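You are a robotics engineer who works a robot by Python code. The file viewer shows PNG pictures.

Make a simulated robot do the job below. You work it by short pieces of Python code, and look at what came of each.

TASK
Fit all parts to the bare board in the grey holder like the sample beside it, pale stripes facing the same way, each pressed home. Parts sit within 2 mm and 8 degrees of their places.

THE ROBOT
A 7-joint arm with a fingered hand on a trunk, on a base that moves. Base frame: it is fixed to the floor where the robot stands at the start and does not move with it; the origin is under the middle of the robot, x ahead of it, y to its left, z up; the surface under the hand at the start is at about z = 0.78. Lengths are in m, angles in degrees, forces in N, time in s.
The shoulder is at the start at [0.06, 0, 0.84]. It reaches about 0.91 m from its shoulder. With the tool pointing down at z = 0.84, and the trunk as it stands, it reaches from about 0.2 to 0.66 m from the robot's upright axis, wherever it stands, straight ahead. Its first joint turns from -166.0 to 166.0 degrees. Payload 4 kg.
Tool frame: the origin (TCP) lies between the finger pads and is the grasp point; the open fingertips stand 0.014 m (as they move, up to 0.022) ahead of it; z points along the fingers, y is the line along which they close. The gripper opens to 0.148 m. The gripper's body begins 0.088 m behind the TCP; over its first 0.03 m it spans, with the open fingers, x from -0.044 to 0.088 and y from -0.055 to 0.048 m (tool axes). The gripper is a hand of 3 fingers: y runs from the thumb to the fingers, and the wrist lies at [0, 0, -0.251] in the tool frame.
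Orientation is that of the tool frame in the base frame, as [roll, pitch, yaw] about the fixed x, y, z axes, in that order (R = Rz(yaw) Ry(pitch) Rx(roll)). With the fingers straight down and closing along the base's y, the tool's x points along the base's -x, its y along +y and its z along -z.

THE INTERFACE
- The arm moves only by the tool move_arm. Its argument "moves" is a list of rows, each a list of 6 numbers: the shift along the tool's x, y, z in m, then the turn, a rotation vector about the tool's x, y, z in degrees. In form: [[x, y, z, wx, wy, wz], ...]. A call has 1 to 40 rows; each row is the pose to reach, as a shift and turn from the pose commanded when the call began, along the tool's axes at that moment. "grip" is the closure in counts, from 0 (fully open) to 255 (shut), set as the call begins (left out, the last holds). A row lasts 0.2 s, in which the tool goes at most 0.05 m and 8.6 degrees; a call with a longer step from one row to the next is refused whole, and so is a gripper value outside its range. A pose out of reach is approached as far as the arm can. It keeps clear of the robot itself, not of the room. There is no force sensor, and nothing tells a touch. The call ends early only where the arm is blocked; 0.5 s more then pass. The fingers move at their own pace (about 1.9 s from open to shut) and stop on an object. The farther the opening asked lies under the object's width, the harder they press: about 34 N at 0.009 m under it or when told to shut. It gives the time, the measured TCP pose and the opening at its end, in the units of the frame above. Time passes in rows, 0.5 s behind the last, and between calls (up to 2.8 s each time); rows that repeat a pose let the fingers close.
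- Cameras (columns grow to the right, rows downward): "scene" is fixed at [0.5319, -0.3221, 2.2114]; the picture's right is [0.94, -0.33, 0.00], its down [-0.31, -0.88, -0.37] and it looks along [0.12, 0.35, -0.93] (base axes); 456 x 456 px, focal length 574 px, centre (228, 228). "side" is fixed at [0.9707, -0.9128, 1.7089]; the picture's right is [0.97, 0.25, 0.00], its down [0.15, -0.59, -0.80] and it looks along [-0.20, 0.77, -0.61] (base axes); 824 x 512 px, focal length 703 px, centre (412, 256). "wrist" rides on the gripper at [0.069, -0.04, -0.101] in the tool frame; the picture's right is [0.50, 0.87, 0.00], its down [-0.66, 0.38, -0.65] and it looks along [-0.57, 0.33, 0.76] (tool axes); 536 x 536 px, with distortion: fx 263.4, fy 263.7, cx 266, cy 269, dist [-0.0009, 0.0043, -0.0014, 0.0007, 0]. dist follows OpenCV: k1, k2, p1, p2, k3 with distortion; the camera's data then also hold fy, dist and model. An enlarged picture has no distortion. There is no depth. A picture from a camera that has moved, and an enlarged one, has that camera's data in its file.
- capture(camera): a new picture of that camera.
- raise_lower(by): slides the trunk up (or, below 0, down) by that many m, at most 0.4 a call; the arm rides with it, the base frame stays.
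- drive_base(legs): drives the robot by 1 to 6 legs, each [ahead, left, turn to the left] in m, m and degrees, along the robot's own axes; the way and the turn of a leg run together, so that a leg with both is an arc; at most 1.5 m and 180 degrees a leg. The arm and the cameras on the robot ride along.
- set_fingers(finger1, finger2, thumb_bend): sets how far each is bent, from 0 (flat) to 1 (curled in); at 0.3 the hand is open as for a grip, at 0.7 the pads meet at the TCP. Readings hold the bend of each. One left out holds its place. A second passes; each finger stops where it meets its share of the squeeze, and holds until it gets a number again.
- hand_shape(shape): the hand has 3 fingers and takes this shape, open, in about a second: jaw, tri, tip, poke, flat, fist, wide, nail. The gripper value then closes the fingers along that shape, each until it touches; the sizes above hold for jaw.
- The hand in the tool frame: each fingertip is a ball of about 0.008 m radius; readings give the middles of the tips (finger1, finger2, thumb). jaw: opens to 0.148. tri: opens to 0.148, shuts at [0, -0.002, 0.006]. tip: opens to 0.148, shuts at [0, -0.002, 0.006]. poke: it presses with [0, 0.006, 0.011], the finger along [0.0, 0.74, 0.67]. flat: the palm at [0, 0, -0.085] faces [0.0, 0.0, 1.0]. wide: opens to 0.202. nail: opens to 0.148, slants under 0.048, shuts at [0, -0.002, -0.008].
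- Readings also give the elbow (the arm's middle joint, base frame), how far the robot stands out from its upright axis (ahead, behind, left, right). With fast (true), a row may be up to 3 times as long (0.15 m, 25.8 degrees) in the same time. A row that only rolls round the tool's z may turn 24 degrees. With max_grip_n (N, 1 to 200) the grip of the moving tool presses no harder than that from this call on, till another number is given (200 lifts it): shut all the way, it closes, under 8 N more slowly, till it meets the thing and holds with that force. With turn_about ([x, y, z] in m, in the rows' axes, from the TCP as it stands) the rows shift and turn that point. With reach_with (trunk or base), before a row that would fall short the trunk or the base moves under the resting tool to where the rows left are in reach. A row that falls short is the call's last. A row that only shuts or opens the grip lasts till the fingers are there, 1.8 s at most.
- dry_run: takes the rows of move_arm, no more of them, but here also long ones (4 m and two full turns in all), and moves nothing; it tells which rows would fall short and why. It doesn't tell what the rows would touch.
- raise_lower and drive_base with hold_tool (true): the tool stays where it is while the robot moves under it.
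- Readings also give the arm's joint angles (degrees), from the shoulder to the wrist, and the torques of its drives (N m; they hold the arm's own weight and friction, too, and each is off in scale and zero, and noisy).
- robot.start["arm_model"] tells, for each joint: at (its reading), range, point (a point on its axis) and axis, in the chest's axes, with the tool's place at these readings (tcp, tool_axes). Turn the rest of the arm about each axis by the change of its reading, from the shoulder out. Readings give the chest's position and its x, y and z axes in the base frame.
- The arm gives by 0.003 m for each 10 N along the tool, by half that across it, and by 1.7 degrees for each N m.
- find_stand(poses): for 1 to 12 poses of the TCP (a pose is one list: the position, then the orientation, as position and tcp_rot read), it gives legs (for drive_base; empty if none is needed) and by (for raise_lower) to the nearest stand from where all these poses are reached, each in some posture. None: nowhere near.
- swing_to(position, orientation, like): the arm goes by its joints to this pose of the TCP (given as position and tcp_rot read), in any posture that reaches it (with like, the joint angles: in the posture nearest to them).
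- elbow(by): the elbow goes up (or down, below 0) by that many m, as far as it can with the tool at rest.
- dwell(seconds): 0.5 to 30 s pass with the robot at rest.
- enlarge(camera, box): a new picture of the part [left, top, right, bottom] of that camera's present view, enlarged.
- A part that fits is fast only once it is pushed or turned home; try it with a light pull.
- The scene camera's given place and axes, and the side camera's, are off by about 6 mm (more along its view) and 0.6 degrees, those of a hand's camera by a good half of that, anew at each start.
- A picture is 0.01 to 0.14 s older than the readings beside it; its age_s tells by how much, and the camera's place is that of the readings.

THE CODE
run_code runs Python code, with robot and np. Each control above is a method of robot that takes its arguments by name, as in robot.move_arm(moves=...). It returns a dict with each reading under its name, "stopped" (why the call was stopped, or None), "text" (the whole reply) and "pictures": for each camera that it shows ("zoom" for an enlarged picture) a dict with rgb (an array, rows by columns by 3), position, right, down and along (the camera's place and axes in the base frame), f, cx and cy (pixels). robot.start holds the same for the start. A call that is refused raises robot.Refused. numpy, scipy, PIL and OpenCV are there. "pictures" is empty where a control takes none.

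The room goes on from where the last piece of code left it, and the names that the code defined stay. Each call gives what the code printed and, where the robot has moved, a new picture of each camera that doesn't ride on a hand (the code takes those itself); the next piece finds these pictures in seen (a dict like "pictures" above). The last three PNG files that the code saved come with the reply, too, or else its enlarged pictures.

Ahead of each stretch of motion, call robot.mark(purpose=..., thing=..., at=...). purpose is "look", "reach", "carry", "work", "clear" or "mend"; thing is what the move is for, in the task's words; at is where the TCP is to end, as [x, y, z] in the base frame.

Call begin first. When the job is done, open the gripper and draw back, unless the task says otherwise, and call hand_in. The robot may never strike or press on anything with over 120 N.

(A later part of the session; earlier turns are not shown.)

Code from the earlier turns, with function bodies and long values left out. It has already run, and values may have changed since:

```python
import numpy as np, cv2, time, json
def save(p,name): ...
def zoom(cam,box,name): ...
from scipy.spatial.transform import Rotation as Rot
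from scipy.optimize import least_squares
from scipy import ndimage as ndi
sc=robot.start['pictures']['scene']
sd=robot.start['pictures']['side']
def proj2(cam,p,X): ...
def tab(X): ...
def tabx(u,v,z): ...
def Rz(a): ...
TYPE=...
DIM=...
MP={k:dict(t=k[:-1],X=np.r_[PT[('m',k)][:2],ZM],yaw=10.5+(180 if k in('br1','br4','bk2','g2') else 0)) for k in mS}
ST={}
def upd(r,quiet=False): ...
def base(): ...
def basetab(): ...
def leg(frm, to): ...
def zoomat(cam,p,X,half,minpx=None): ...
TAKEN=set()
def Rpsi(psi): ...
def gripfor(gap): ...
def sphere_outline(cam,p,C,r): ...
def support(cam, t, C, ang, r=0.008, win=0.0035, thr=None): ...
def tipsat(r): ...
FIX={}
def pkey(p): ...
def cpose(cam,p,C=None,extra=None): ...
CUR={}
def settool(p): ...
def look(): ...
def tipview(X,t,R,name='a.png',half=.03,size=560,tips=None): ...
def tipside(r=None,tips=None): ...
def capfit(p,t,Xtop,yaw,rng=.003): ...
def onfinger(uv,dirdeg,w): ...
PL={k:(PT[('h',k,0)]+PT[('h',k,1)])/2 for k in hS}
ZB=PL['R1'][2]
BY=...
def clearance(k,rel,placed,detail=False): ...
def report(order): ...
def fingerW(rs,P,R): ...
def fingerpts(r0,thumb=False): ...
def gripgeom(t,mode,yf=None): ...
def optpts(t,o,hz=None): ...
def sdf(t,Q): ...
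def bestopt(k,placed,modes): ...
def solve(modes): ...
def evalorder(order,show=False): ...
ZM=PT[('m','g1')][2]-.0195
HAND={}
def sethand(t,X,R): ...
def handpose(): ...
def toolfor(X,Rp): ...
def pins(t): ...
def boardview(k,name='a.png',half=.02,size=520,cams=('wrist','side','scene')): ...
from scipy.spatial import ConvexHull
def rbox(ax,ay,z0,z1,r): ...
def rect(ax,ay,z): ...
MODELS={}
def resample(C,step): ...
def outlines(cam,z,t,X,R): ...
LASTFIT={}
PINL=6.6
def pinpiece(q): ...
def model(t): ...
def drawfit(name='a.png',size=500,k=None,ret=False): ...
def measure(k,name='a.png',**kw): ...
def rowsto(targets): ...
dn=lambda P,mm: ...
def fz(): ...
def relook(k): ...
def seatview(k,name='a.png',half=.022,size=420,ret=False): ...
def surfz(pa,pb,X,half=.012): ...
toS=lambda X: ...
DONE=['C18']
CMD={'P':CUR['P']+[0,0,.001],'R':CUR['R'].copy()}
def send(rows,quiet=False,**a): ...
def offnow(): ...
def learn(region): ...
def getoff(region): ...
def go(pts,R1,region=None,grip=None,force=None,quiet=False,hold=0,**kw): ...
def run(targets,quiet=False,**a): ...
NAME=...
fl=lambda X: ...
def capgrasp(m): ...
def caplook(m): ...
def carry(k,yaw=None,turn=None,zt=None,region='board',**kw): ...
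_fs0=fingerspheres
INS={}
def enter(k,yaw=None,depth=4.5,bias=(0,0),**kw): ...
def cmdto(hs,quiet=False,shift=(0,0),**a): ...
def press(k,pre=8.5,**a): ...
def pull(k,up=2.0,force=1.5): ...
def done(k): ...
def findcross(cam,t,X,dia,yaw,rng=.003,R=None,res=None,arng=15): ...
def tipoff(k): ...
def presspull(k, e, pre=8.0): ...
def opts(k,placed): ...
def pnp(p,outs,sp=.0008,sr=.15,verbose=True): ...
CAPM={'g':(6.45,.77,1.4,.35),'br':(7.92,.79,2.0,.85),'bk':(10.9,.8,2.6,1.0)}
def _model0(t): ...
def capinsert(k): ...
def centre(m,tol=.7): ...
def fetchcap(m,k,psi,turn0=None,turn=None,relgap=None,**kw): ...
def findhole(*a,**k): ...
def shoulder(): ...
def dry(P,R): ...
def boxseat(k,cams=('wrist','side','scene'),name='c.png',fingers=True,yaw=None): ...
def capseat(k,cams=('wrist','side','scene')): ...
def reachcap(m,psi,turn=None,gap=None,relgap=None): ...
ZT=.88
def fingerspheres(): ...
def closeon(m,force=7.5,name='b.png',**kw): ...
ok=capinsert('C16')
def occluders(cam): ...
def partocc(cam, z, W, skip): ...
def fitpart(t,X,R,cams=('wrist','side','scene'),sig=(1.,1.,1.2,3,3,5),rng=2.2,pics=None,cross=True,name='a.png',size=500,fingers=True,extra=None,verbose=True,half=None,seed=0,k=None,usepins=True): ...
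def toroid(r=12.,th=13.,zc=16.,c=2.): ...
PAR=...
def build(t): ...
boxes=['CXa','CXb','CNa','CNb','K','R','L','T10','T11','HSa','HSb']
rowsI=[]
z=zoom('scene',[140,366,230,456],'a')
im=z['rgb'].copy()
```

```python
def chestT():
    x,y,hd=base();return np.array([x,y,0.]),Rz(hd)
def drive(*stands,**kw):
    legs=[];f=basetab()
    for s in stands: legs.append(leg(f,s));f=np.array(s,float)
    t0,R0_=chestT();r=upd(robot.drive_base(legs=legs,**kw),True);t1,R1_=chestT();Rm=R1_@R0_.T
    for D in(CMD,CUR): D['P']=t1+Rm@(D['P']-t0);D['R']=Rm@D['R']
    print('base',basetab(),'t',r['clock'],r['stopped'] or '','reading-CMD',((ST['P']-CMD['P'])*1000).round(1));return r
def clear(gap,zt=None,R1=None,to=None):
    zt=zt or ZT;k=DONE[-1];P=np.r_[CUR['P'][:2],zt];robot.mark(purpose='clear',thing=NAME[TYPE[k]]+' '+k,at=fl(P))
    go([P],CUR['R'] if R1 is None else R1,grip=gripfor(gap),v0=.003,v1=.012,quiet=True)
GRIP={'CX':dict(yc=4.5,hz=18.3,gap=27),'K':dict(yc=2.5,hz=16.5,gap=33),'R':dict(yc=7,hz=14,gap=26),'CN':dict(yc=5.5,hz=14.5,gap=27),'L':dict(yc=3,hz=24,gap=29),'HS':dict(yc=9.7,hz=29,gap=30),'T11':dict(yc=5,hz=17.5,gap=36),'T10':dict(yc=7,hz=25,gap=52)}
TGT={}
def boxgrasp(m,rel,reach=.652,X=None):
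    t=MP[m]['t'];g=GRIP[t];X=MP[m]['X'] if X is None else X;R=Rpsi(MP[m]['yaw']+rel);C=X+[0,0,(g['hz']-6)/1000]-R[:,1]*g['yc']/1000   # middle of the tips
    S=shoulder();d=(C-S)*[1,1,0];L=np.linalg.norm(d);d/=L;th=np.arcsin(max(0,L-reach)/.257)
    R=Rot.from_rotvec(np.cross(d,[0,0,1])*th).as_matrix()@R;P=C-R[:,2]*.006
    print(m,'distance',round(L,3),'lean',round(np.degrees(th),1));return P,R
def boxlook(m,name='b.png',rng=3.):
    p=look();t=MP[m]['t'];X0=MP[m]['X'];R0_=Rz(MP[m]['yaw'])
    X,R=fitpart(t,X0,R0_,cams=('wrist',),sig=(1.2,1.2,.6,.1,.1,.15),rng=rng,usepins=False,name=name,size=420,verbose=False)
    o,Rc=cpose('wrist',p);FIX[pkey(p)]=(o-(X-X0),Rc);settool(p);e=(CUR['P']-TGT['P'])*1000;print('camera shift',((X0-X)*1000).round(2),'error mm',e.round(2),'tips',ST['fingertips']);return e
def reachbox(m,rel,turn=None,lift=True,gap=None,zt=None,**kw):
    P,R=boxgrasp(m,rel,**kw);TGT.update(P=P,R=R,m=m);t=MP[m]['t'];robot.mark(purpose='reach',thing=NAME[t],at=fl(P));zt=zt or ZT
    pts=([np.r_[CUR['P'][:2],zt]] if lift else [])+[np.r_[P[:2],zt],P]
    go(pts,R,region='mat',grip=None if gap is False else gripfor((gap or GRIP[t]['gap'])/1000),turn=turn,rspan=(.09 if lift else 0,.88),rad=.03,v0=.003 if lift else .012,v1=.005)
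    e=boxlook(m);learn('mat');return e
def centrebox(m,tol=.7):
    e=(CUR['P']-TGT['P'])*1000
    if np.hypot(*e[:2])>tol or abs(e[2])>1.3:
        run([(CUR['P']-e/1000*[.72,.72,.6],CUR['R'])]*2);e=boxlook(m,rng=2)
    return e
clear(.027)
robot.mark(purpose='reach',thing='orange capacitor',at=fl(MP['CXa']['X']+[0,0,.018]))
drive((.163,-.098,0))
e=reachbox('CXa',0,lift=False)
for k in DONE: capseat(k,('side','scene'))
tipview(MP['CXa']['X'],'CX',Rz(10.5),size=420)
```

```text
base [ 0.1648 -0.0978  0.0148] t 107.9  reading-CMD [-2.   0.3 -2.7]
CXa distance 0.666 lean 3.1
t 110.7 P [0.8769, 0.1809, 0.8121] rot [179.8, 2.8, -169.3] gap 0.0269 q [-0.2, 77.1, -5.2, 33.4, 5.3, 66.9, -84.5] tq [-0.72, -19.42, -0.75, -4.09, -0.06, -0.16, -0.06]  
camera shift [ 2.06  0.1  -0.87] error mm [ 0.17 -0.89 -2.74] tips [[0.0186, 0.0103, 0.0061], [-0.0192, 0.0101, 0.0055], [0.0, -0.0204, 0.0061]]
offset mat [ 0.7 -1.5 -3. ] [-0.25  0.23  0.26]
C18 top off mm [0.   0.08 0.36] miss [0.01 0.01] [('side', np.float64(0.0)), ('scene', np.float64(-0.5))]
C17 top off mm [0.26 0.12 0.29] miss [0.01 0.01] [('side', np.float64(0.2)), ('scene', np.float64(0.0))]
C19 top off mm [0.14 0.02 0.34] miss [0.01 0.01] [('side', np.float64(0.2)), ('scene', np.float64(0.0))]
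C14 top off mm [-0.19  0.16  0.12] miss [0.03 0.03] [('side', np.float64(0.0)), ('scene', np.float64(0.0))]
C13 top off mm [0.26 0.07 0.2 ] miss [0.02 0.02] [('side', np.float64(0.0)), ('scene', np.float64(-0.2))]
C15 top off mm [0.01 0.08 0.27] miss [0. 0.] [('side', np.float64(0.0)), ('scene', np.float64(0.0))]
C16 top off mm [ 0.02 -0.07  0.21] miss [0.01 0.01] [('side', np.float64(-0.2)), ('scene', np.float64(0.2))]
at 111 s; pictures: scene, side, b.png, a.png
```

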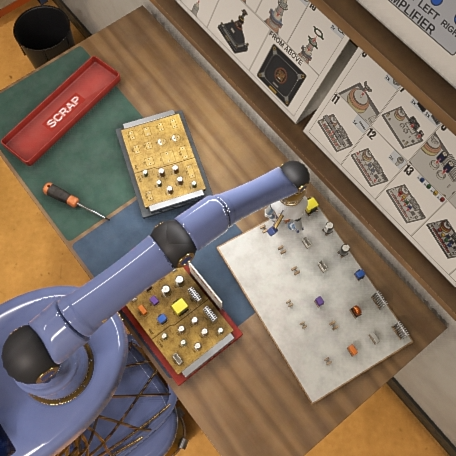

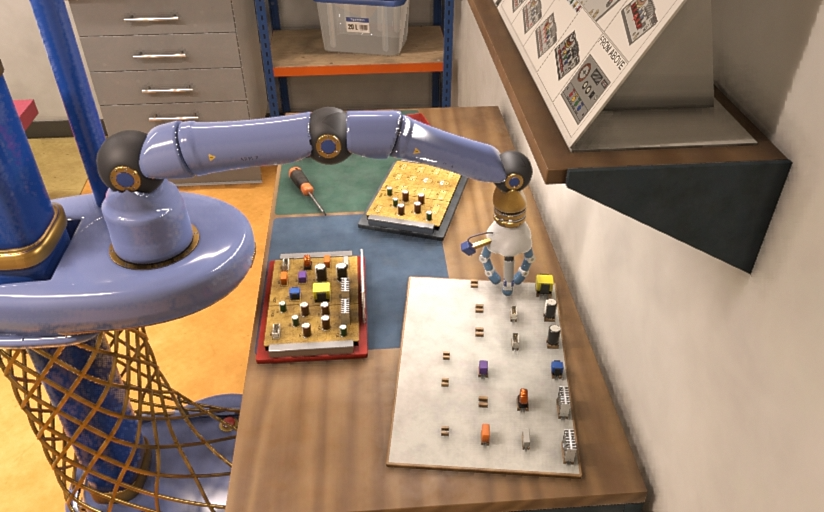

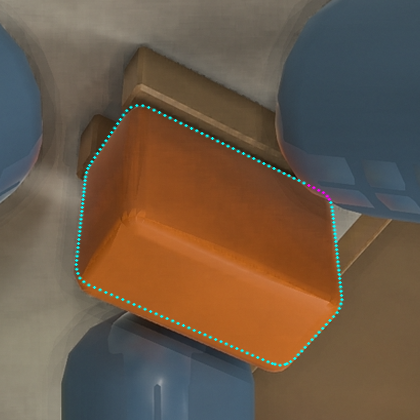

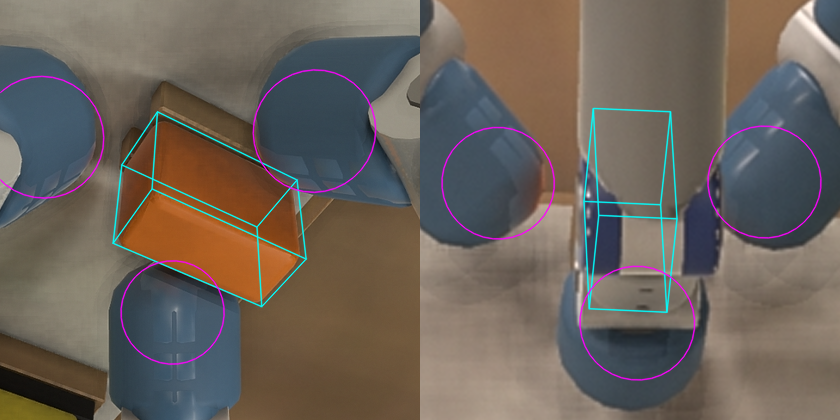

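```python
def refinedims(m,keys,name='b.png',sigd=.7,wrist=True,rngs=(1.2,.9,.6,.5),zsig=.5):
    t=MP[m]['t'];Rp=Rz(MP[m]['yaw']);X0=MP[m]['X'].copy();P0_=dict(PAR[t]);views=[(c,z,0) for c,z in MP[m]['pics'].items()]
    if wrist: views.append(('wrist',zoomat('wrist',CUR['p'],X0+[0,0,DIM[t][2]/2000],(max(DIM[t])/1000*.62+.006)*1.3),1))
    nk=len(keys);x=np.zeros(nk+5)
    def setp(x):
        for i,k in enumerate(keys): PAR[t][k]=P0_.get(k,0)+x[i]
        build(t)
    def Xof(x,w): return X0+np.r_[x[nk:nk+2],0]/1000+(x[nk+2:]/1000 if w else 0)
    def sup(x,c,z,w,pi,n):
        pcs,cv=_model0(t);out=np.zeros(len(pi))
        for j,V in enumerate(pcs):
            s=pi==j
            if s.any(): out[s]=(proj2(c,z,V/1000@Rp.T+Xof(x,w))@n[s].T).max(0)
        return out
    for rg in rngs:
        setp(x);D=[];used={}
        for c,z,w in views:
            Xc=Xof(x,w);Q,T=outlines(c,z,t,Xc,Rp);W=Q/1000@Rp.T+Xc;o,Rc=cpose(c,z);q=proj2(c,z,W);tq=proj2(c,z,W+T@Rp.T*1e-4)-q;fs=np.linalg.norm(tq,axis=1);tq/=fs[:,None];n=np.c_[tq[:,1],-tq[:,0]];s=z['f']/((W-o)@Rc)[:,2]/1000
            pcs,_=_model0(t);S=np.array([(proj2(c,z,V/1000@Rp.T+Xc)@n.T).max(0)-(q*n).sum(1) for V in pcs]);pi=np.abs(S).argmin(0);ok=(np.abs(S).min(0)<.05*s)&(Q[:,2]>-.05)
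            ss=np.arange(-rg-.2,rg+.21,.03);G=q[:,None,None,:]+n[:,None,None,:]*(ss[None,:,None,None]*s[:,None,None,None])+tq[:,None,None,:]*(np.array([-.3,0,.3])[None,None,:,None]*s[:,None,None,None])-.5
            im=z['rgb'].astype(np.float32);pr=np.stack([ndi.map_coordinates(im[...,j],[G[...,1],G[...,0]],order=1,mode='nearest').mean(2) for j in range(3)],-1)
            g=np.linalg.norm(ndi.gaussian_filter1d(pr,3. if w else 4.,axis=1,order=1),axis=2)/.03;i=g.argmax(1);gm=g.max(1);ok&=(i>2)&(i<len(ss)-3)&(gm>15)
            if w:
                FS=occluders(c);Dd=W-o;L=np.linalg.norm(Dd,axis=1);Dd/=L[:,None];al=(FS[:,:3]-o)@Dd.T;dd=np.sqrt(np.clip((np.linalg.norm(FS[:,:3]-o,axis=1)**2)[:,None]-al**2,0,None));ok&=~((dd<FS[:,3:]+.001)&(al<L)).any(0)
            D.append((c,z,w,pi[ok],n[ok],((q*n).sum(1)+ss[i]*s)[ok],s[ok],np.clip(fs/s*10,.2,1)[ok]*(1 if w else .5)));used[c]=(Q,ok)
        def f(x):
            setp(x);return np.concatenate([(sup(x,c,z,w,pi,n)-v)/s*wt/.12 for c,z,w,pi,n,v,s,wt in D]+[x[:nk]/sigd*3,x[nk:nk+2]/1.*3,(x[nk+2:]+x[nk:nk+2].tolist().__add__([0]))/np.array([1.5,1.5,zsig])*3])
        J0=np.stack([(f(x+d)-f(x))/.02 for d in np.eye(len(x))*.02],1);f0=f(x)
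        x=x+least_squares(lambda d:f0+J0@d,np.zeros(len(x)),loss='soft_l1',f_scale=1.).x
    setp(x);MP[m]['X']=Xof(x,0)
    if wrist: o,Rc=cpose('wrist',CUR['p']);FIX[pkey(CUR['p'])]=(o-x[nk+2:]/1000,Rc);settool(CUR['p'])
    print(t,{k:round(float(PAR[t][k]),2) for k in keys},'xy',x[nk:nk+2].round(2),'cam',(-x[nk+2:]).round(2),'rms',round(float(np.median(np.abs(f(x)))*.12),3))
    LASTFIT.update(t=t,X=MP[m]['X'],R=Rp,pics={c:z for c,z,w in views},used=used,half=max(DIM[t])/1000*.62+.006);drawfit(name,420)
def padcheck():
    tp=np.array(ST['fingertips']);r=(ST['finger_gap']/2+.008);tp=tipsat(r) if np.ptp(np.hypot(tp[:,0],tp[:,1]))<.003 else tp
    z=zoomat('side',sd,CUR['P'],.04);W=tp@CUR['R'].T+CUR['P'];u=proj2('side',z,W)[:,0];out=[]
    for i,ang in((int(u.argmin()),0),(int(u.argmax()),180)):
        d,v=support('side',z,W[i],ang);o,Rc=cpose('side',z);out.append((v-(proj2('side',z,sphere_outline('side',z,W[i],.0079))@d).max())*d[0]/z['f']*((W[i]-o)@Rc)[2]*1000)
    print('pads right of estimate (side cam)',np.round(out,2),'mean',round(float(np.mean(out)),2));return np.mean(out)
look()
X,R=fitpart('CX',MP['CXa']['X'],Rz(10.5),cams=('wrist',),sig=(1.2,1.2,.05,.05,.05,.05),rng=3,usepins=False,name=None);o,Rc=cpose('wrist',CUR['p']);FIX[pkey(CUR['p'])]=(o-(X-MP['CXa']['X']),Rc);settool(CUR['p'])
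refinedims('CXa',['a','b','h','r']);print('error',(CUR['P']-TGT['P'])*1000);padcheck()
```

```text
fit CX d [-1.62  0.31  0.01  0.    0.   -0.  ] n {'wrist': 158}  yaw 10.5 tilt [ 0. -0.]
CX {'a': 11.68, 'b': 23.77, 'h': 17.53, 'r': 1.22} xy [-0.54 -0.  ] cam [-1.23 -0.38  0.33] rms 0.097
error [-1.4998 -1.6772 -1.5591]
pads right of estimate (side cam) [-0.09 -0.56] mean -0.33
at 111 s; pictures: b.png
```

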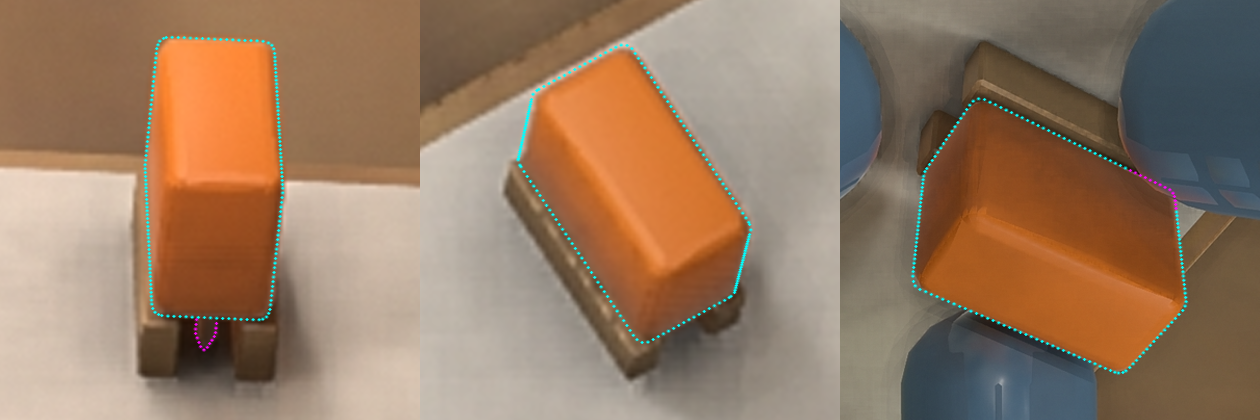

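```python
DIM['CX']=(11.8,23.8,17.6);GRIP['CX']['yc']=4.0
P,R=boxgrasp('CXa',0);TGT.update(P=P,R=R)
def boxlook(m,name='b.png',rng=3.):
    p=look();t=MP[m]['t'];X0=MP[m]['X'];R0_=Rz(MP[m]['yaw'])
    X,R=fitpart(t,X0,R0_,cams=('wrist',),sig=(1.2,1.2,.35,.05,.05,.1),rng=rng,usepins=False,name=name,size=330,verbose=False)
    o,Rc=cpose('wrist',p);FIX[pkey(p)]=(o-(X-X0),Rc);settool(p);e=(CUR['P']-TGT['P'])*1000;print('camera shift',((X0-X)*1000).round(2),'error mm',e.round(2));return e
e=centrebox('CXa');padcheck()
if np.hypot(*e[:2])<.9: X,R=closeon('CXa',cams=('wrist','side'),name='a.png');drawfit('a.png',500)
```

```text
CXa distance 0.665 lean 3.0
t 111.1 P [0.8785, 0.1831, 0.814] rot [179.9, 2.8, -169.3] gap 0.0269 q [-0.3, 77.5, -5.3, 32.2, 5.3, 67.6, -84.3] tq [-0.61, -18.66, -0.65, -4.36, -0.09, -0.02, -0.02]  
camera shift [-0.31 -1.54  0.59] error mm [ 0.03 -0.1   0.16]
pads right of estimate (side cam) [ 0.12 -0.68] mean -0.28
t 112.5 P [0.8784, 0.183, 0.8139] rot [179.9, 2.8, -169.3] gap 0.0127 q [-0.3, 77.4, -5.2, 32.3, 5.3, 67.6, -84.3] tq [-0.16, -19.39, -0.68, -4.13, -0.04, -0.03, -0.03]  
[[0.0136, 0.007, 0.0052], [-0.011, 0.0056, 0.0051], [-0.0005, -0.0126, 0.0047]]
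fit CX d [-0.34  1.36  0.    0.06 -1.17  0.55] n {'wrist': 88, 'side': 0}  yaw 11.05 tilt [-1.16 -0.06]
in hand [ 0.47  5.47 17.75]
at 113 s; pictures: scene, side, b.png, a.png
```

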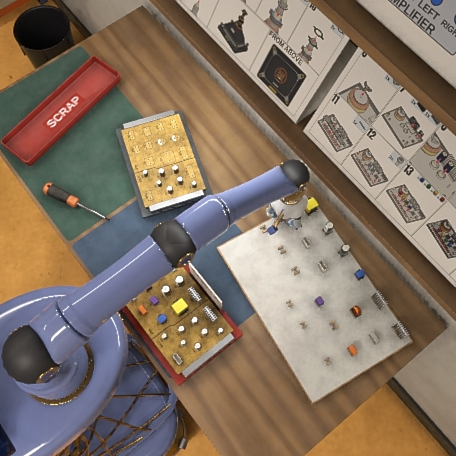

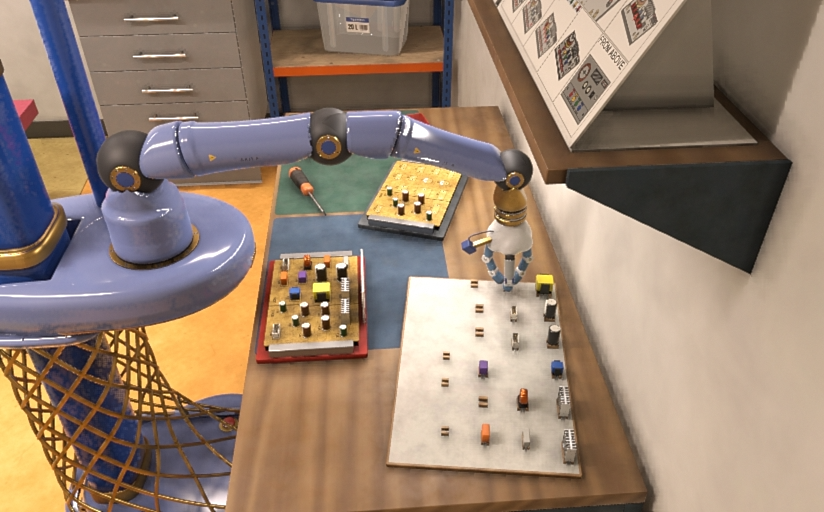

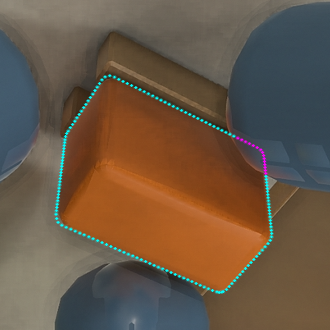

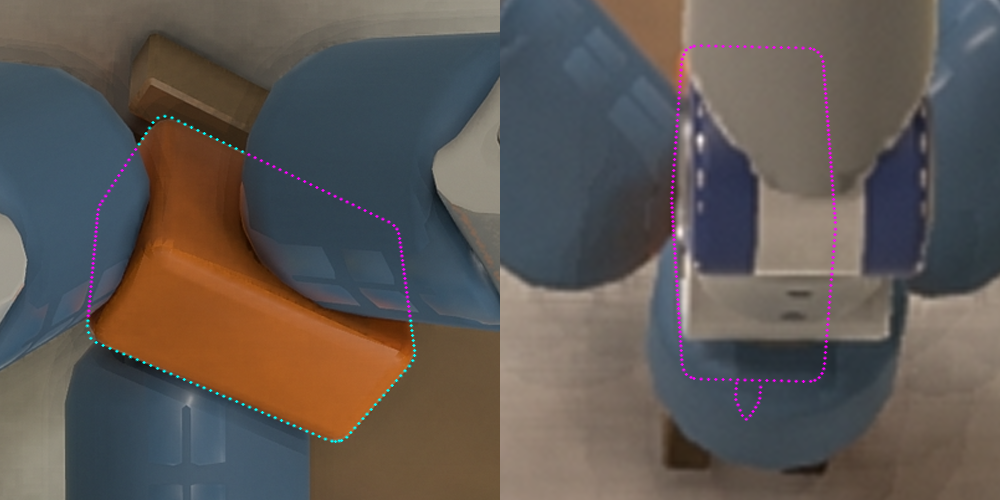

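```python
X,R=carry('CX4');drawfit('a.png',520,'CX4');print(ST['fingertips'])
```

```text
t 116.0 P [0.5582, 0.5081, 0.8389] rot [179.7, 1.5, 179.0] gap 0.0126 q [-45.9, 62.5, -10.8, 59.1, 10.0, 58.1, -34.3] tq [0.09, -17.97, -0.93, -3.73, -0.06, -0.07, -0.07]  
pnp n 7 [('h', 'CX4', 1)] d [ 1.11 -1.   -0.36 -0.02  0.01  0.09] rms 0.3 tool [0.5591 0.5075 0.84  ] psi -0.89 lean [1.51 0.33]
fit CX d [-0.4   0.29  0.91  1.37 -1.19  1.38] n {'wrist': 86, 'side': 60, 'scene': 0}  yaw 0.77 tilt [-0.96 -1.43]
CX4 underside [-2.42  0.06 11.18] pin tips [-2.31  0.23  4.59] in hand [ 0.68  5.97 16.84] slip [ 0.2   0.51 -0.91]
offset board [-2.5 -0.7 -1.2] [-0.07  0.15  0.35]
[[0.0117, 0.0073, 0.0059], [-0.011, 0.0056, 0.0051], [-0.0005, -0.0126, 0.0047]]
at 116 s; pictures: scene, side, a.png
```

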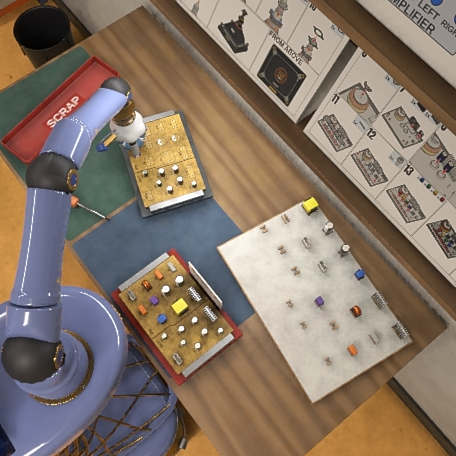

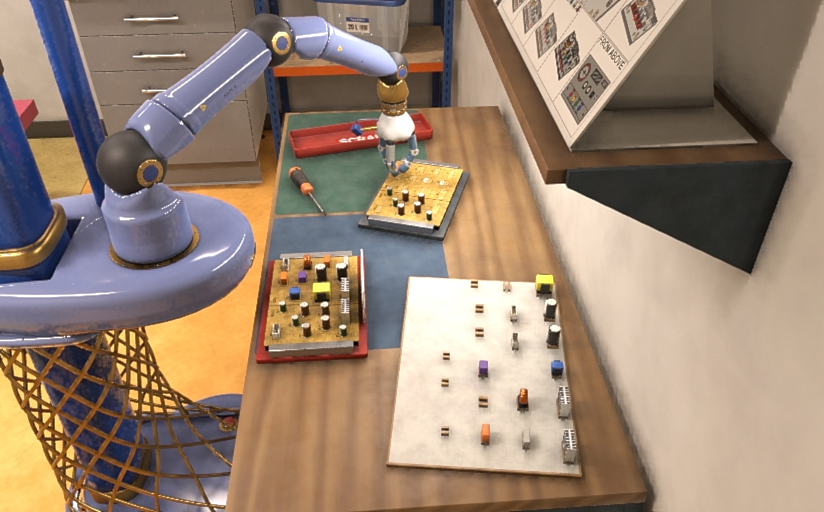

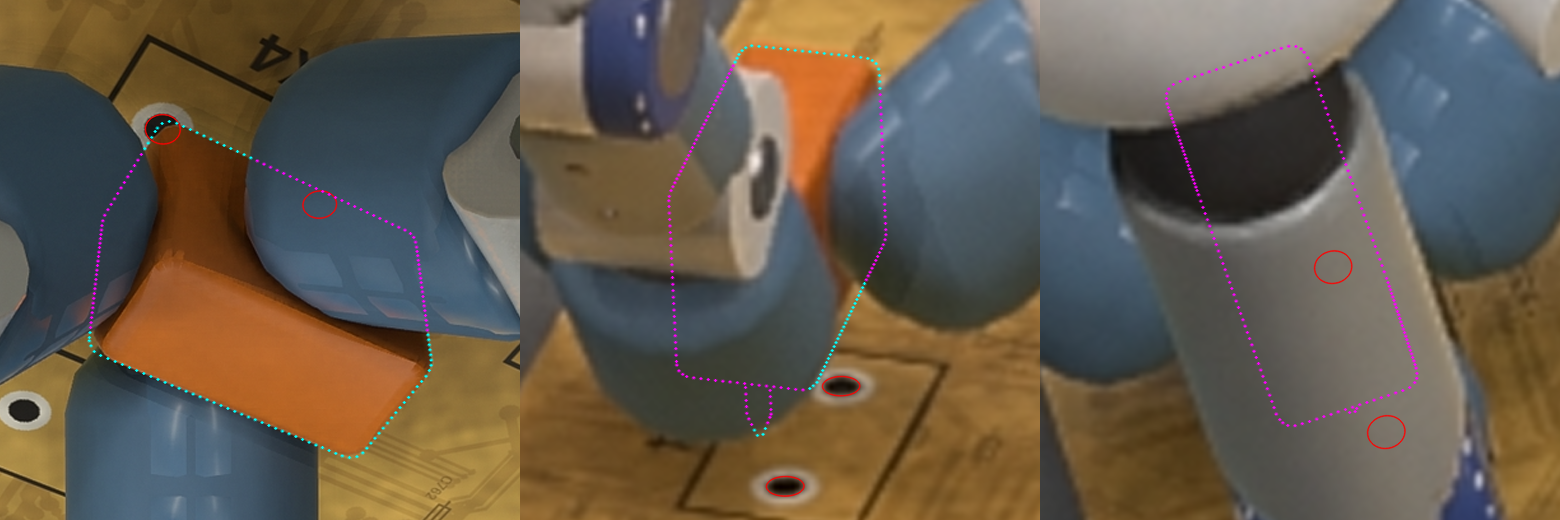

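```python
def fingerpts(r0,thumb=False):
    A,B,J=((r0+2,-6,9.9),(r0+8.5,6,9.7),(r0+12,14,8.5)) if thumb else ((r0+3,-5.6,9.8),(r0+13,2,9.7),(r0+17.5,9.3,8.5))
    return np.vstack([[r0,-5.3,8],np.linspace(A,B,6),np.linspace(J,(39+r0*.5,40,9),7)])
SIL={}
def outlines(cam,z,t,X,R):
    pieces,curves=model(t);out=[]
    for V in pieces:
        q=proj2(cam,z,V/1000@R.T+X);hv=ConvexHull(q).vertices;out.append(V[np.r_[hv,hv[0]]])
    res=[];o,Rc=cpose(cam,z);ol=R.T@(o-X)*1000;eqs=[ConvexHull(V).equations for V in pieces]
    for i,C in enumerate(out+list(curves)):
        Q,T=resample(C,.6);ok=np.ones(len(Q),bool);outer=np.full(len(Q),i<len(out))
        if i<len(out):
            D=ol-Q;D/=np.linalg.norm(D,axis=1)[:,None]
            for j,eq in enumerate(eqs):
                if j!=i:
                    num=-(Q@eq[:,:3].T+eq[:,3]-.15);den=D@eq[:,:3].T;tt=num/np.where(abs(den)<1e-9,1e-9,den)
                    tin=np.where(den<0,tt,-1e9).max(1);tout=np.where(den>0,tt,1e9).min(1);ok&=~((tin<tout)&(tout>0))
        res.append((Q[ok],T[ok],outer[ok]))
    SIL['s']=np.concatenate([r[2] for r in res]);return np.vstack([r[0] for r in res]),np.vstack([r[1] for r in res])
def sstep(x,a,b): return np.clip((x-a)/(b-a),0,1)
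def partlike(t,pr):
    R,G,B=pr[...,0]+3,pr[...,1]+3,pr[...,2]+3;rg=(R-G)/(R+G);gb=(G-B)/(G+B)
    if t=='CX': return sstep(rg,.19,.27)
    if t=='K': return sstep(rg,.02,.07)*sstep(-gb,.02,.1)
    board=sstep(rg,.05,.08)*sstep(-rg,-.24,-.2)*sstep(gb,.22,.3)*sstep(R,35,55)
    pad=sstep(-rg,.02,.05)*(sstep(gb,-.2,-.16) if t=='T11' else 1)*sstep(G,25,40)*(sstep(-gb,-.3,-.2))
    return (1-board)*(1-pad)
FITSRC='''
def fitpart(t,X,R,cams=('wrist','side','scene'),sig=(1.,1.,1.2,3,3,5),rng=2.2,pics=None,cross=True,name='a.png',size=500,fingers=True,extra=None,verbose=True,half=None,seed=0,k=None,usepins=True):
    rs=np.random.RandomState(seed);H=DIM[t][2];c0=np.array([0,0,H/2]);half=half or max(DIM[t])/1000*.62+.006
    pics=pics or {c:zoomat(c,{'wrist':CUR.get('p'),'side':sd,'scene':sc}[c],X+R@c0/1000,half*1.3) for c in cams}
    FSS={c:occluders(c) if fingers else None for c in pics};X0,R0_=X.copy(),R.copy();sig=np.array(sig,float);x=np.zeros(6)
    own=min(PL,key=lambda n:np.linalg.norm(PL[n][:2]-X[:2]))
    def pose(x): Rn=Rot.from_rotvec(np.radians(x[3:])).as_matrix()@R0_;return X0+R0_@c0/1000+x[:3]/1000-Rn@c0/1000,Rn
    CR=[]
    if cross and t in CAPM:
        for c,z in pics.items():
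            Xt=X+R@[0,0,H/1000];r=findcross(c,z,Xt,DIM[t][0],0,.003,R=R,arng=12.5)
            if r is not None and r[2]>{'wrist':.09,'scene':.09,'side':.07}[c]:
                e=R@Rz(r[1])[:,0]*.003;CR.append((c,z,proj2(c,z,[r[0],r[0]+e,r[0]+np.cross(R[:,2],e)]),{'wrist':1.,'scene':.5,'side':.3}[c]))
    for it,rg in enumerate((rng,1.3,.7)):
        Xc,Rc_=pose(x);PR=[];JJ=[];used={};ss=np.arange(-rg-.7,rg+.71,.04);m=len(ss)//2
        for c,z in pics.items():
            FS=FSS[c]
            Q,T=outlines(c,z,t,Xc,Rc_);sil=SIL['s'];W=Q/1000@Rc_.T+Xc;o,Rcam=cpose(c,z);q=proj2(c,z,W);tq=proj2(c,z,W+T@Rc_.T*1e-4)-q;fs=np.linalg.norm(tq,axis=1);tq/=fs[:,None]+1e-12;n=np.c_[tq[:,1],-tq[:,0]]
            s=z['f']/((W-o)@Rcam)[:,2]/1000;ok=np.ones(len(W),bool);D=W-o;L=np.linalg.norm(D,axis=1);D/=L[:,None]
            if not usepins: ok&=Q[:,2]>-.05
            ok&=(W[:,2]>ZB-.0003)|(W[:,1]<.3)
            if W[0,1]>.3: ok&=~partocc(c,z,W,own)
            if FS is not None:
                al=(FS[:,:3]-o)@D.T;dd=np.sqrt(np.clip((np.linalg.norm(FS[:,:3]-o,axis=1)**2)[:,None]-al**2,0,None));ok&=~((dd<FS[:,3:]+MARG)&(al<L+.002)&(al>0)).any(0)
            im=z['rgb'].astype(np.float32);G=q[:,None,None,:]+n[:,None,None,:]*(ss[None,:,None,None]*s[:,None,None,None])+tq[:,None,None,:]*(np.array([-.25,0,.25])[None,None,:,None]*s[:,None,None,None])-.5
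            ok&=(q>4).all(1)&(q[:,0]<im.shape[1]-4)&(q[:,1]<im.shape[0]-4)
            pr=np.stack([ndi.map_coordinates(im[...,j],[G[...,1],G[...,0]],order=1,mode='nearest').mean(2) for j in range(3)],-1)
            g=np.linalg.norm(ndi.gaussian_filter1d(np.sqrt(pr+5) if t in CAPM else (pr+5)**.75/3,2.5 if c=='wrist' else 3.,axis=1,order=1),axis=2)/.04
            if t not in CAPM:
                pl=partlike(t,pr);sh=7 if c=='wrist' else 12;gate=np.c_[np.repeat(pl[:,:1],sh,1),pl[:,:-sh]]
                if t in('CX','K'): gate=gate*(1-np.c_[pl[:,sh:],np.repeat(pl[:,-1:],sh,1)])
                body=sil&(Q[:,2]>-.05);g[body]*=gate[body]
            g=g/(g.max(1,keepdims=True)+1.5)
            if t!='T11' and FS is not None:
                bl=((pr[...,2]-pr[...,0])/(pr.sum(2)+30)>-.02)&(pr[...,1]>pr[...,0]*1.05);near=((dd<FS[:,3:]+.003)&(al<L+.002)).any(0);ok&=~(bl[:,m-12:m+13].any(1)&near)
            J=np.stack([((proj2(c,z,Q/1000@pose(x+dx)[1].T+pose(x+dx)[0])-q)*n).sum(1)/s/.01 for dx in np.eye(6)*.01],1)
            w={'wrist':1.,'side':.7,'scene':.6}[c]*np.where(Q[:,2]<3,2. if t in CAPM else 1.5,1.)*np.clip(fs/s*10,.3,1)
            PR.append((g*w[:,None])[ok]);JJ.append(J[ok]);used[c]=(Q,ok)
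        PR=np.vstack(PR);JJ=np.vstack(JJ)
        def crres(x):
            Xn,Rn=pose(x);out=[]
            for c,z,uv,w in CR:
                o,Rcam=cpose(c,z);s=z['f']/((Xn-o)@Rcam)[2]/1000;e=(proj2(c,z,np.array([[0,0,H],[3,0,H],[0,3,H]])/1000@Rn.T+Xn)-uv)/s
                d1=uv[1]-uv[0];d2=uv[2]-uv[0];cr=lambda a,b:(a[0]*b[1]-a[1]*b[0])/np.linalg.norm(b)
                out+=[e[0,0]*w/.07,e[0,1]*w/.07,cr(e[1]-e[0],d1)*w/.035,cr(e[2]-e[0],d2)*w/.035]
            if extra: out+=list(extra(Xn,Rn))
            return np.array(out)
        r0=crres(x);Jc=np.stack([(crres(x+dx)-r0)/.01 for dx in np.eye(6)*.01],1) if len(r0) else np.zeros((0,6))
        ar=np.arange(len(PR))
        def score(Dx,P):
            kk=np.clip((Dx@JJ.T-ss[0])/.04,0,len(ss)-1.001);i=kk.astype(int);f=kk-i;e=(P[ar,i]*(1-f)+P[ar,i+1]*f).sum(1)
            return e*(1.5 if t in CAPM else 1.)-.5*(((x+Dx)/sig)**2).sum(1)-(4*(np.sqrt(1+((r0+Dx@Jc.T)/2)**2)-1)).sum(1)
        A=np.diag(1/sig**2)+Jc.T@Jc*.3+JJ.T@JJ*.02;C0=np.linalg.inv(A);cands=[]
        Ps=[ndi.gaussian_filter1d(PR,sg,axis=1) for sg in((9,5,3) if it==0 else (6,4,3))];Ps.append(PR if t in CAPM else Ps[2])
        for rep in range(5 if it<2 else 1):
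            mu=-C0@(Jc.T@r0*.3);Cv=C0*(4,2,.7)[it]
            if rep: mu=rs.multivariate_normal(mu,Cv*.6)
            for gen in range(26):
                Dx=rs.multivariate_normal(mu,Cv,300);el=Dx[np.argsort(-score(Dx,Ps[min(3,gen//5+(rep%2))]))[:36]];Cv=.5*(el-mu).T@(el-mu)/36+.5*Cv;mu=el.mean(0)
            cands.append((score(mu[None],Ps[2])[0],mu))
        best=max(cands,key=lambda e:e[0]);x=x+best[1]
    X,R=pose(x)
    Cp=np.linalg.inv(np.diag(1/sig**2)+Jc.T@Jc+JJ.T@JJ/.45**2);tipf=lambda x:(lambda p:p[0]*1000-p[1][:,2]*PINL)(pose(x));Jt=np.stack([(tipf(x+dx)-tipf(x))/.01 for dx in np.eye(6)*.01],1);sdt=np.sqrt(np.diag(Jt@Cp@Jt.T))
    if verbose: print('fit',t,'d',x.round(2),'n',{c:int(v[1].sum()) for c,v in used.items()},[c[0] for c in CR] or '','yaw',round(np.degrees(np.arctan2(R[1,0],R[0,0])),2),'tilt',np.degrees(R[:2,2]).round(2),'sd tips',sdt.round(2))
    LASTFIT.update(t=t,X=X,R=R,pics=pics,used=used,half=half,score=best[0],n=len(PR))
    if name: drawfit(name,size,k)
    return X,R
'''
MARG=.0002
exec(FITSRC)
X,R=measure('CX4',sig=(.6,.6,.6,2,2,2),size=640,cams=('wrist','side'))
```

```text
pnp n 7 [('h', 'CX4', 1)] d [ 1.11 -1.   -0.36 -0.02  0.01  0.09] rms 0.3 tool [0.5591 0.5075 0.84  ] psi -0.89 lean [1.51 0.33]
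fit CX d [ 0.09  0.14 -0.14  0.96 -0.04  0.78] n {'wrist': 83, 'side': 52}  yaw 1.54 tilt [-0.97 -2.4 ] sd tips [0.24 0.23 0.11]
CX4 underside [-2.33  0.36 11.04] pin tips [-2.22  0.63  4.45] in hand [ 0.59  6.27 16.98] slip [-0.08  0.29  0.14]
at 116 s; pictures: a.png
```

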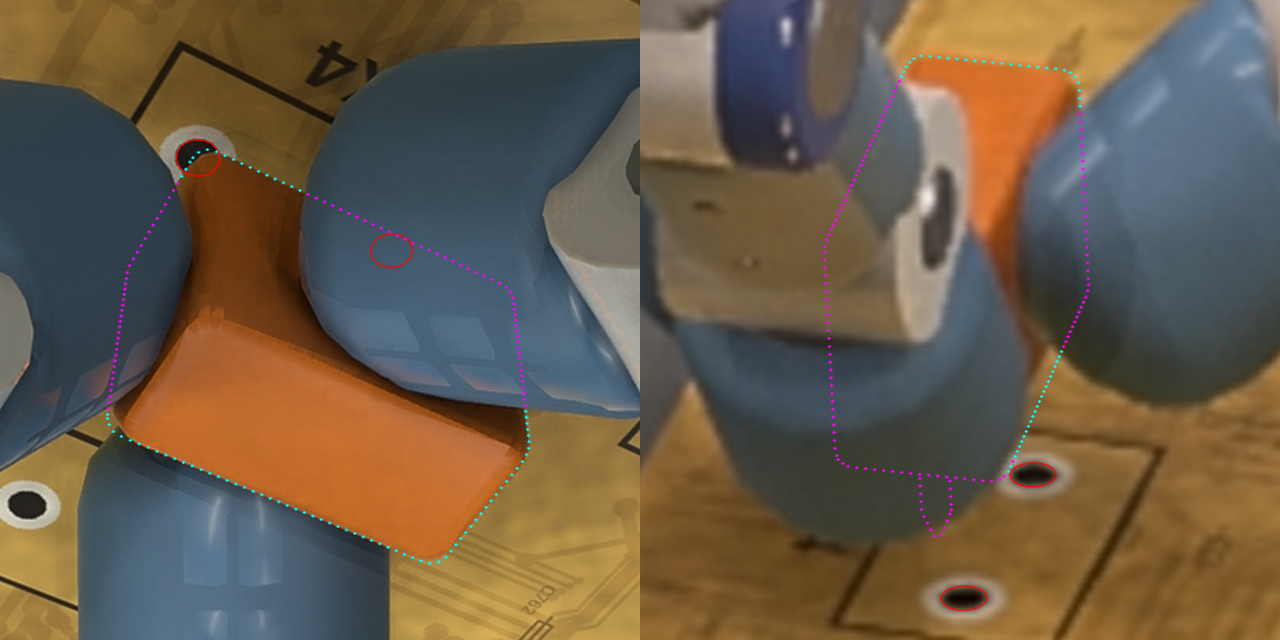

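```python
Xm=PL['CX4']+np.array([-2.45,.2,11.1])/1000;Rm=Rot.from_euler('xy',[1.7,-.8],degrees=True).as_matrix()@Rz(.9);sethand('CX',Xm,Rm)
e,R=enter('CX4',bias=np.clip(tipoff('CX4')*.35,-.55,.55),depth=3.2,cams=('wrist','side'));drawfit('a.png',560,'CX4')
```

```text
t 117.0 P [0.5601, 0.5069, 0.8325] rot [-178.7, 1.0, 177.3] gap 0.0127 q [-45.7, 65.1, -11.2, 55.2, 9.9, 61.2, -32.3] tq [-0.51, -17.22, -0.7, -2.92, 0.06, -0.16, -0.03]  
pnp n 7  d [ 1.09 -0.88 -0.11  0.03 -0.01  0.06] rms 0.43 tool [0.5619 0.5068 0.8342] psi -2.65 lean [ 0.96 -1.28]
fit CX d [ 0.05  0.11  0.18  0.51 -0.59  1.66] n {'wrist': 84, 'side': 57}  yaw 0.79 tilt [-0.87 -0.64] sd tips [0.19 0.18 0.1 ]
CX4 underside [ 0.49 -0.74  5.33] pin tips [ 0.59 -0.67 -1.27] in hand [ 0.58  6.31 16.74] slip [-0.13  0.2  -0.18]
F 1.2
at 117 s; pictures: scene, side, a.png
```

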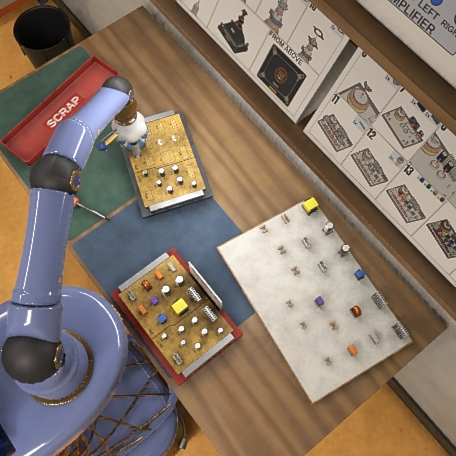

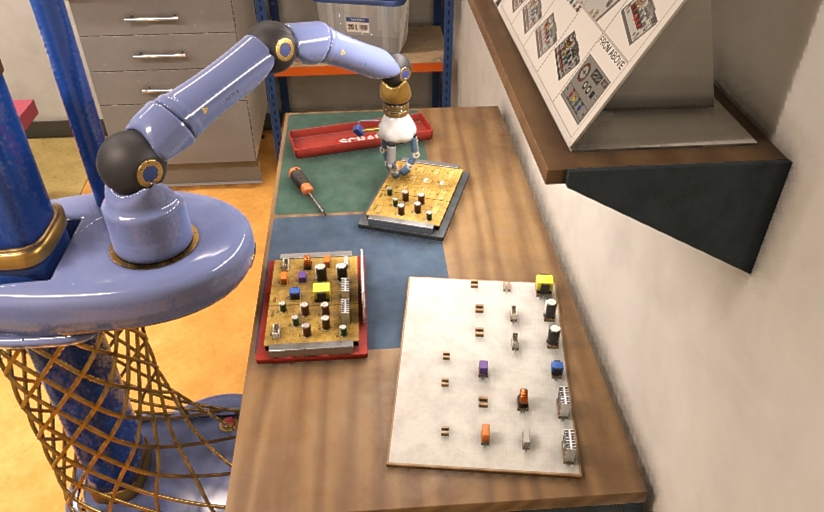

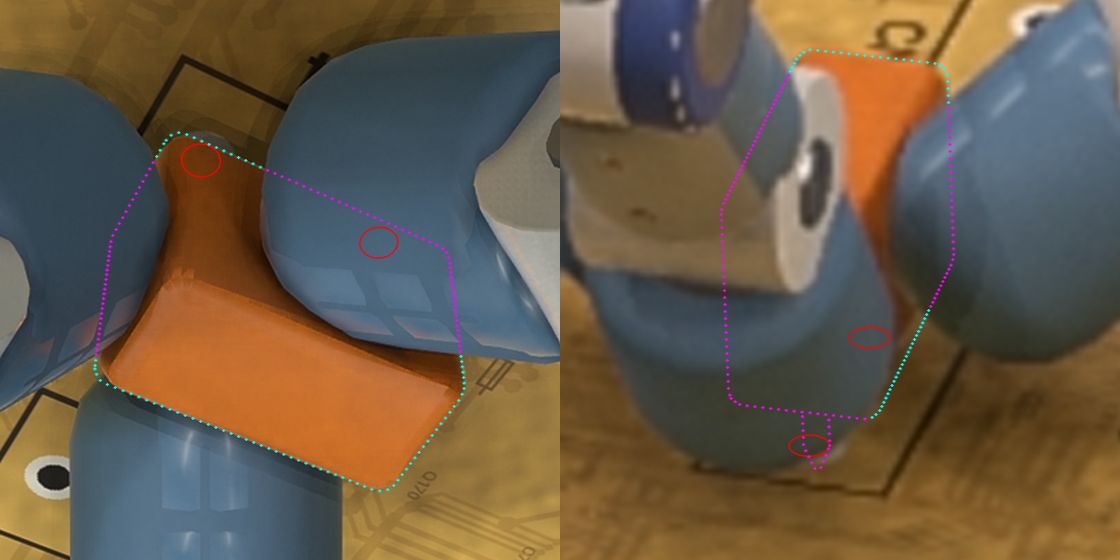

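```python
def pressonly(k,e,pre=8.0,shift=(0,0),**a):
    lag=float(np.clip(e[2]-INS['cmd']-.5*max(fz(),0),-1,2));INS['C0']=INS['C0']-[0,0,lag/1000]+np.r_[shift,0]/1000;INS['cmd']+=lag
    return press(k,pre,**a)
s=pressonly('CX4',e,shift=(-.2,.4));drawfit('c.png',480)
```

```text
t 118.3 P [0.561, 0.5075, 0.8244] rot [-179.0, 1.1, 177.4] gap 0.0131 q [-45.6, 65.8, -11.0, 55.2, 10.0, 60.2, -32.4] tq [-0.44, -10.83, -0.13, -0.87, 0.04, 0.19, 0.0]  
pnp n 9  d [ 1.36 -1.4   0.59  0.09 -0.05  0.02] rms 0.32 tool [0.562  0.5073 0.827 ] psi -2.59 lean [ 1.07 -0.98]
F 11.6 [[0.0121, 0.0051, 0.0048], [-0.011, 0.0056, 0.0051], [-0.0002, -0.011, 0.0051]]
CX4 seat (outline) [ 0.31 -0.38 -0.06] tilt [-1.  -0.4] yaw 0.5
at 118 s; pictures: scene, side, c.png
```

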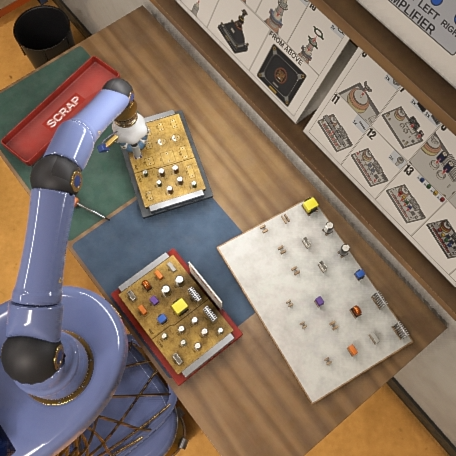

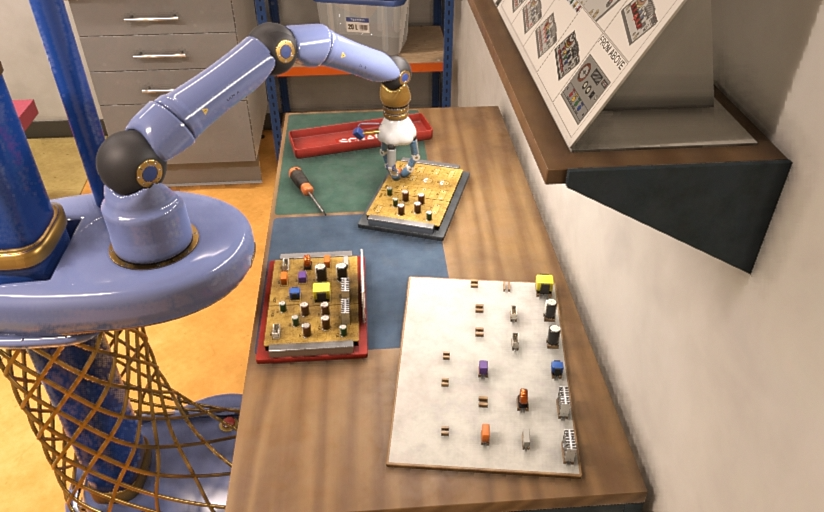

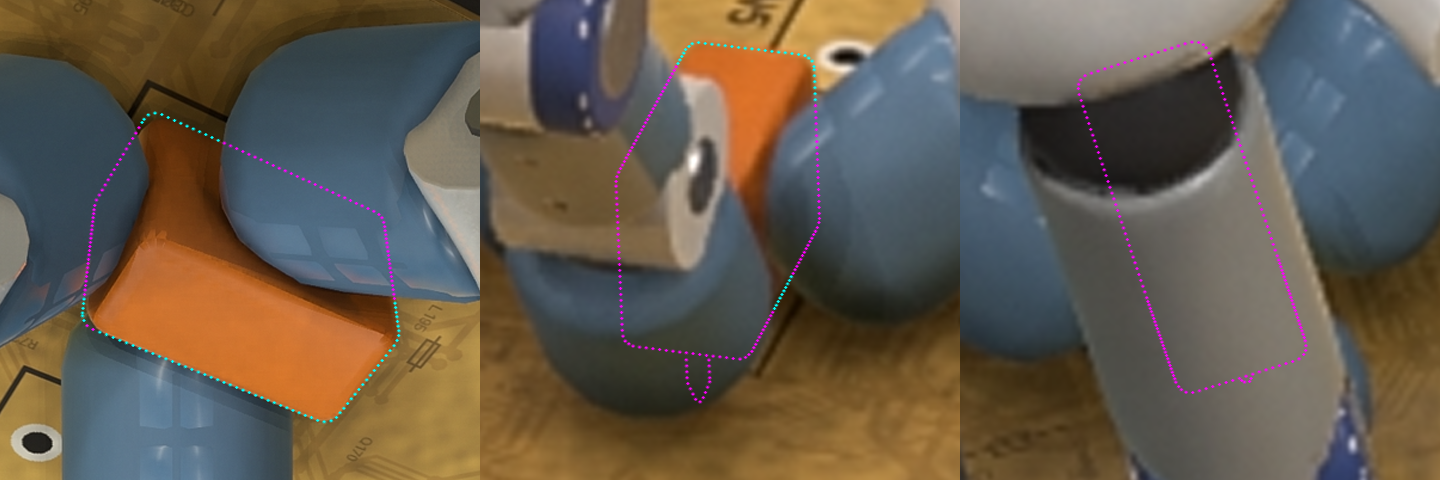

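```python
s=pull('CX4',up=3.6)
if s[2]<.5:
    done('CX4');GRIP['K']=dict(yc=5.,hz=16.3,gap=36)
    e=reachbox('K',-90);refinedims('K',['a','b','h','r','z0']);padcheck();P,R=boxgrasp('K',-90);TGT.update(P=P,R=R);print((CUR['P']-P)*1000)
    boxseat('CX4',('side','scene'))
```

```text
t 119.7 P [0.5605, 0.507, 0.8282] rot [-178.7, 1.0, 177.3] gap 0.0132 q [-45.6, 65.4, -11.0, 55.2, 9.8, 61.0, -32.2] tq [-0.25, -19.02, -1.43, -4.77, -0.02, -0.03, -0.01]  
pnp n 8  d [ 1.25 -1.23  0.24  0.02  0.01  0.07] rms 0.32 tool [0.5616 0.5069 0.8304] psi -2.61 lean [ 0.93 -1.33]
pull F -1.7 [[0.0132, 0.008, 0.0062], [-0.0115, 0.007, 0.0062], [-0.0004, -0.0133, 0.0044]]
CX4 seat (outline) [ 0.19 -0.49  0.12] tilt [-1.1 -0. ] yaw 0.4
K distance 0.625 lean 0.0
t 124.1 P [0.8676, -0.0564, 0.8121] rot [180.0, 0.1, 100.6] gap 0.0352 q [11.7, 70.2, -25.0, 52.1, 26.5, 62.3, -25.3] tq [-0.51, -18.43, -2.24, -3.51, 0.01, -0.11, -0.03]  
camera shift [ 0.46 -0.43  0.33] error mm [ 0.1  -1.2  -0.64]
offset mat [ 0.4 -1.7 -1.6] [-0.24  0.1   0.21]
K {'a': 14.91, 'b': 19.96, 'h': 15.81, 'r': 1.33, 'z0': -0.25} xy [ 0.04 -0.  ] cam [ 0.14 -0.15  0.  ] rms 0.044
pads right of estimate (side cam) [-0.75 -4.23] mean -2.49
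K distance 0.625 lean 0.0
[ 0.21   -1.3492 -0.6344]
CX4 seat (outline) [-0.08  0.09  0.19] tilt [ 0.4 -0.4] yaw 0.4
at 124 s; pictures: scene, side, b.png, c.png
```

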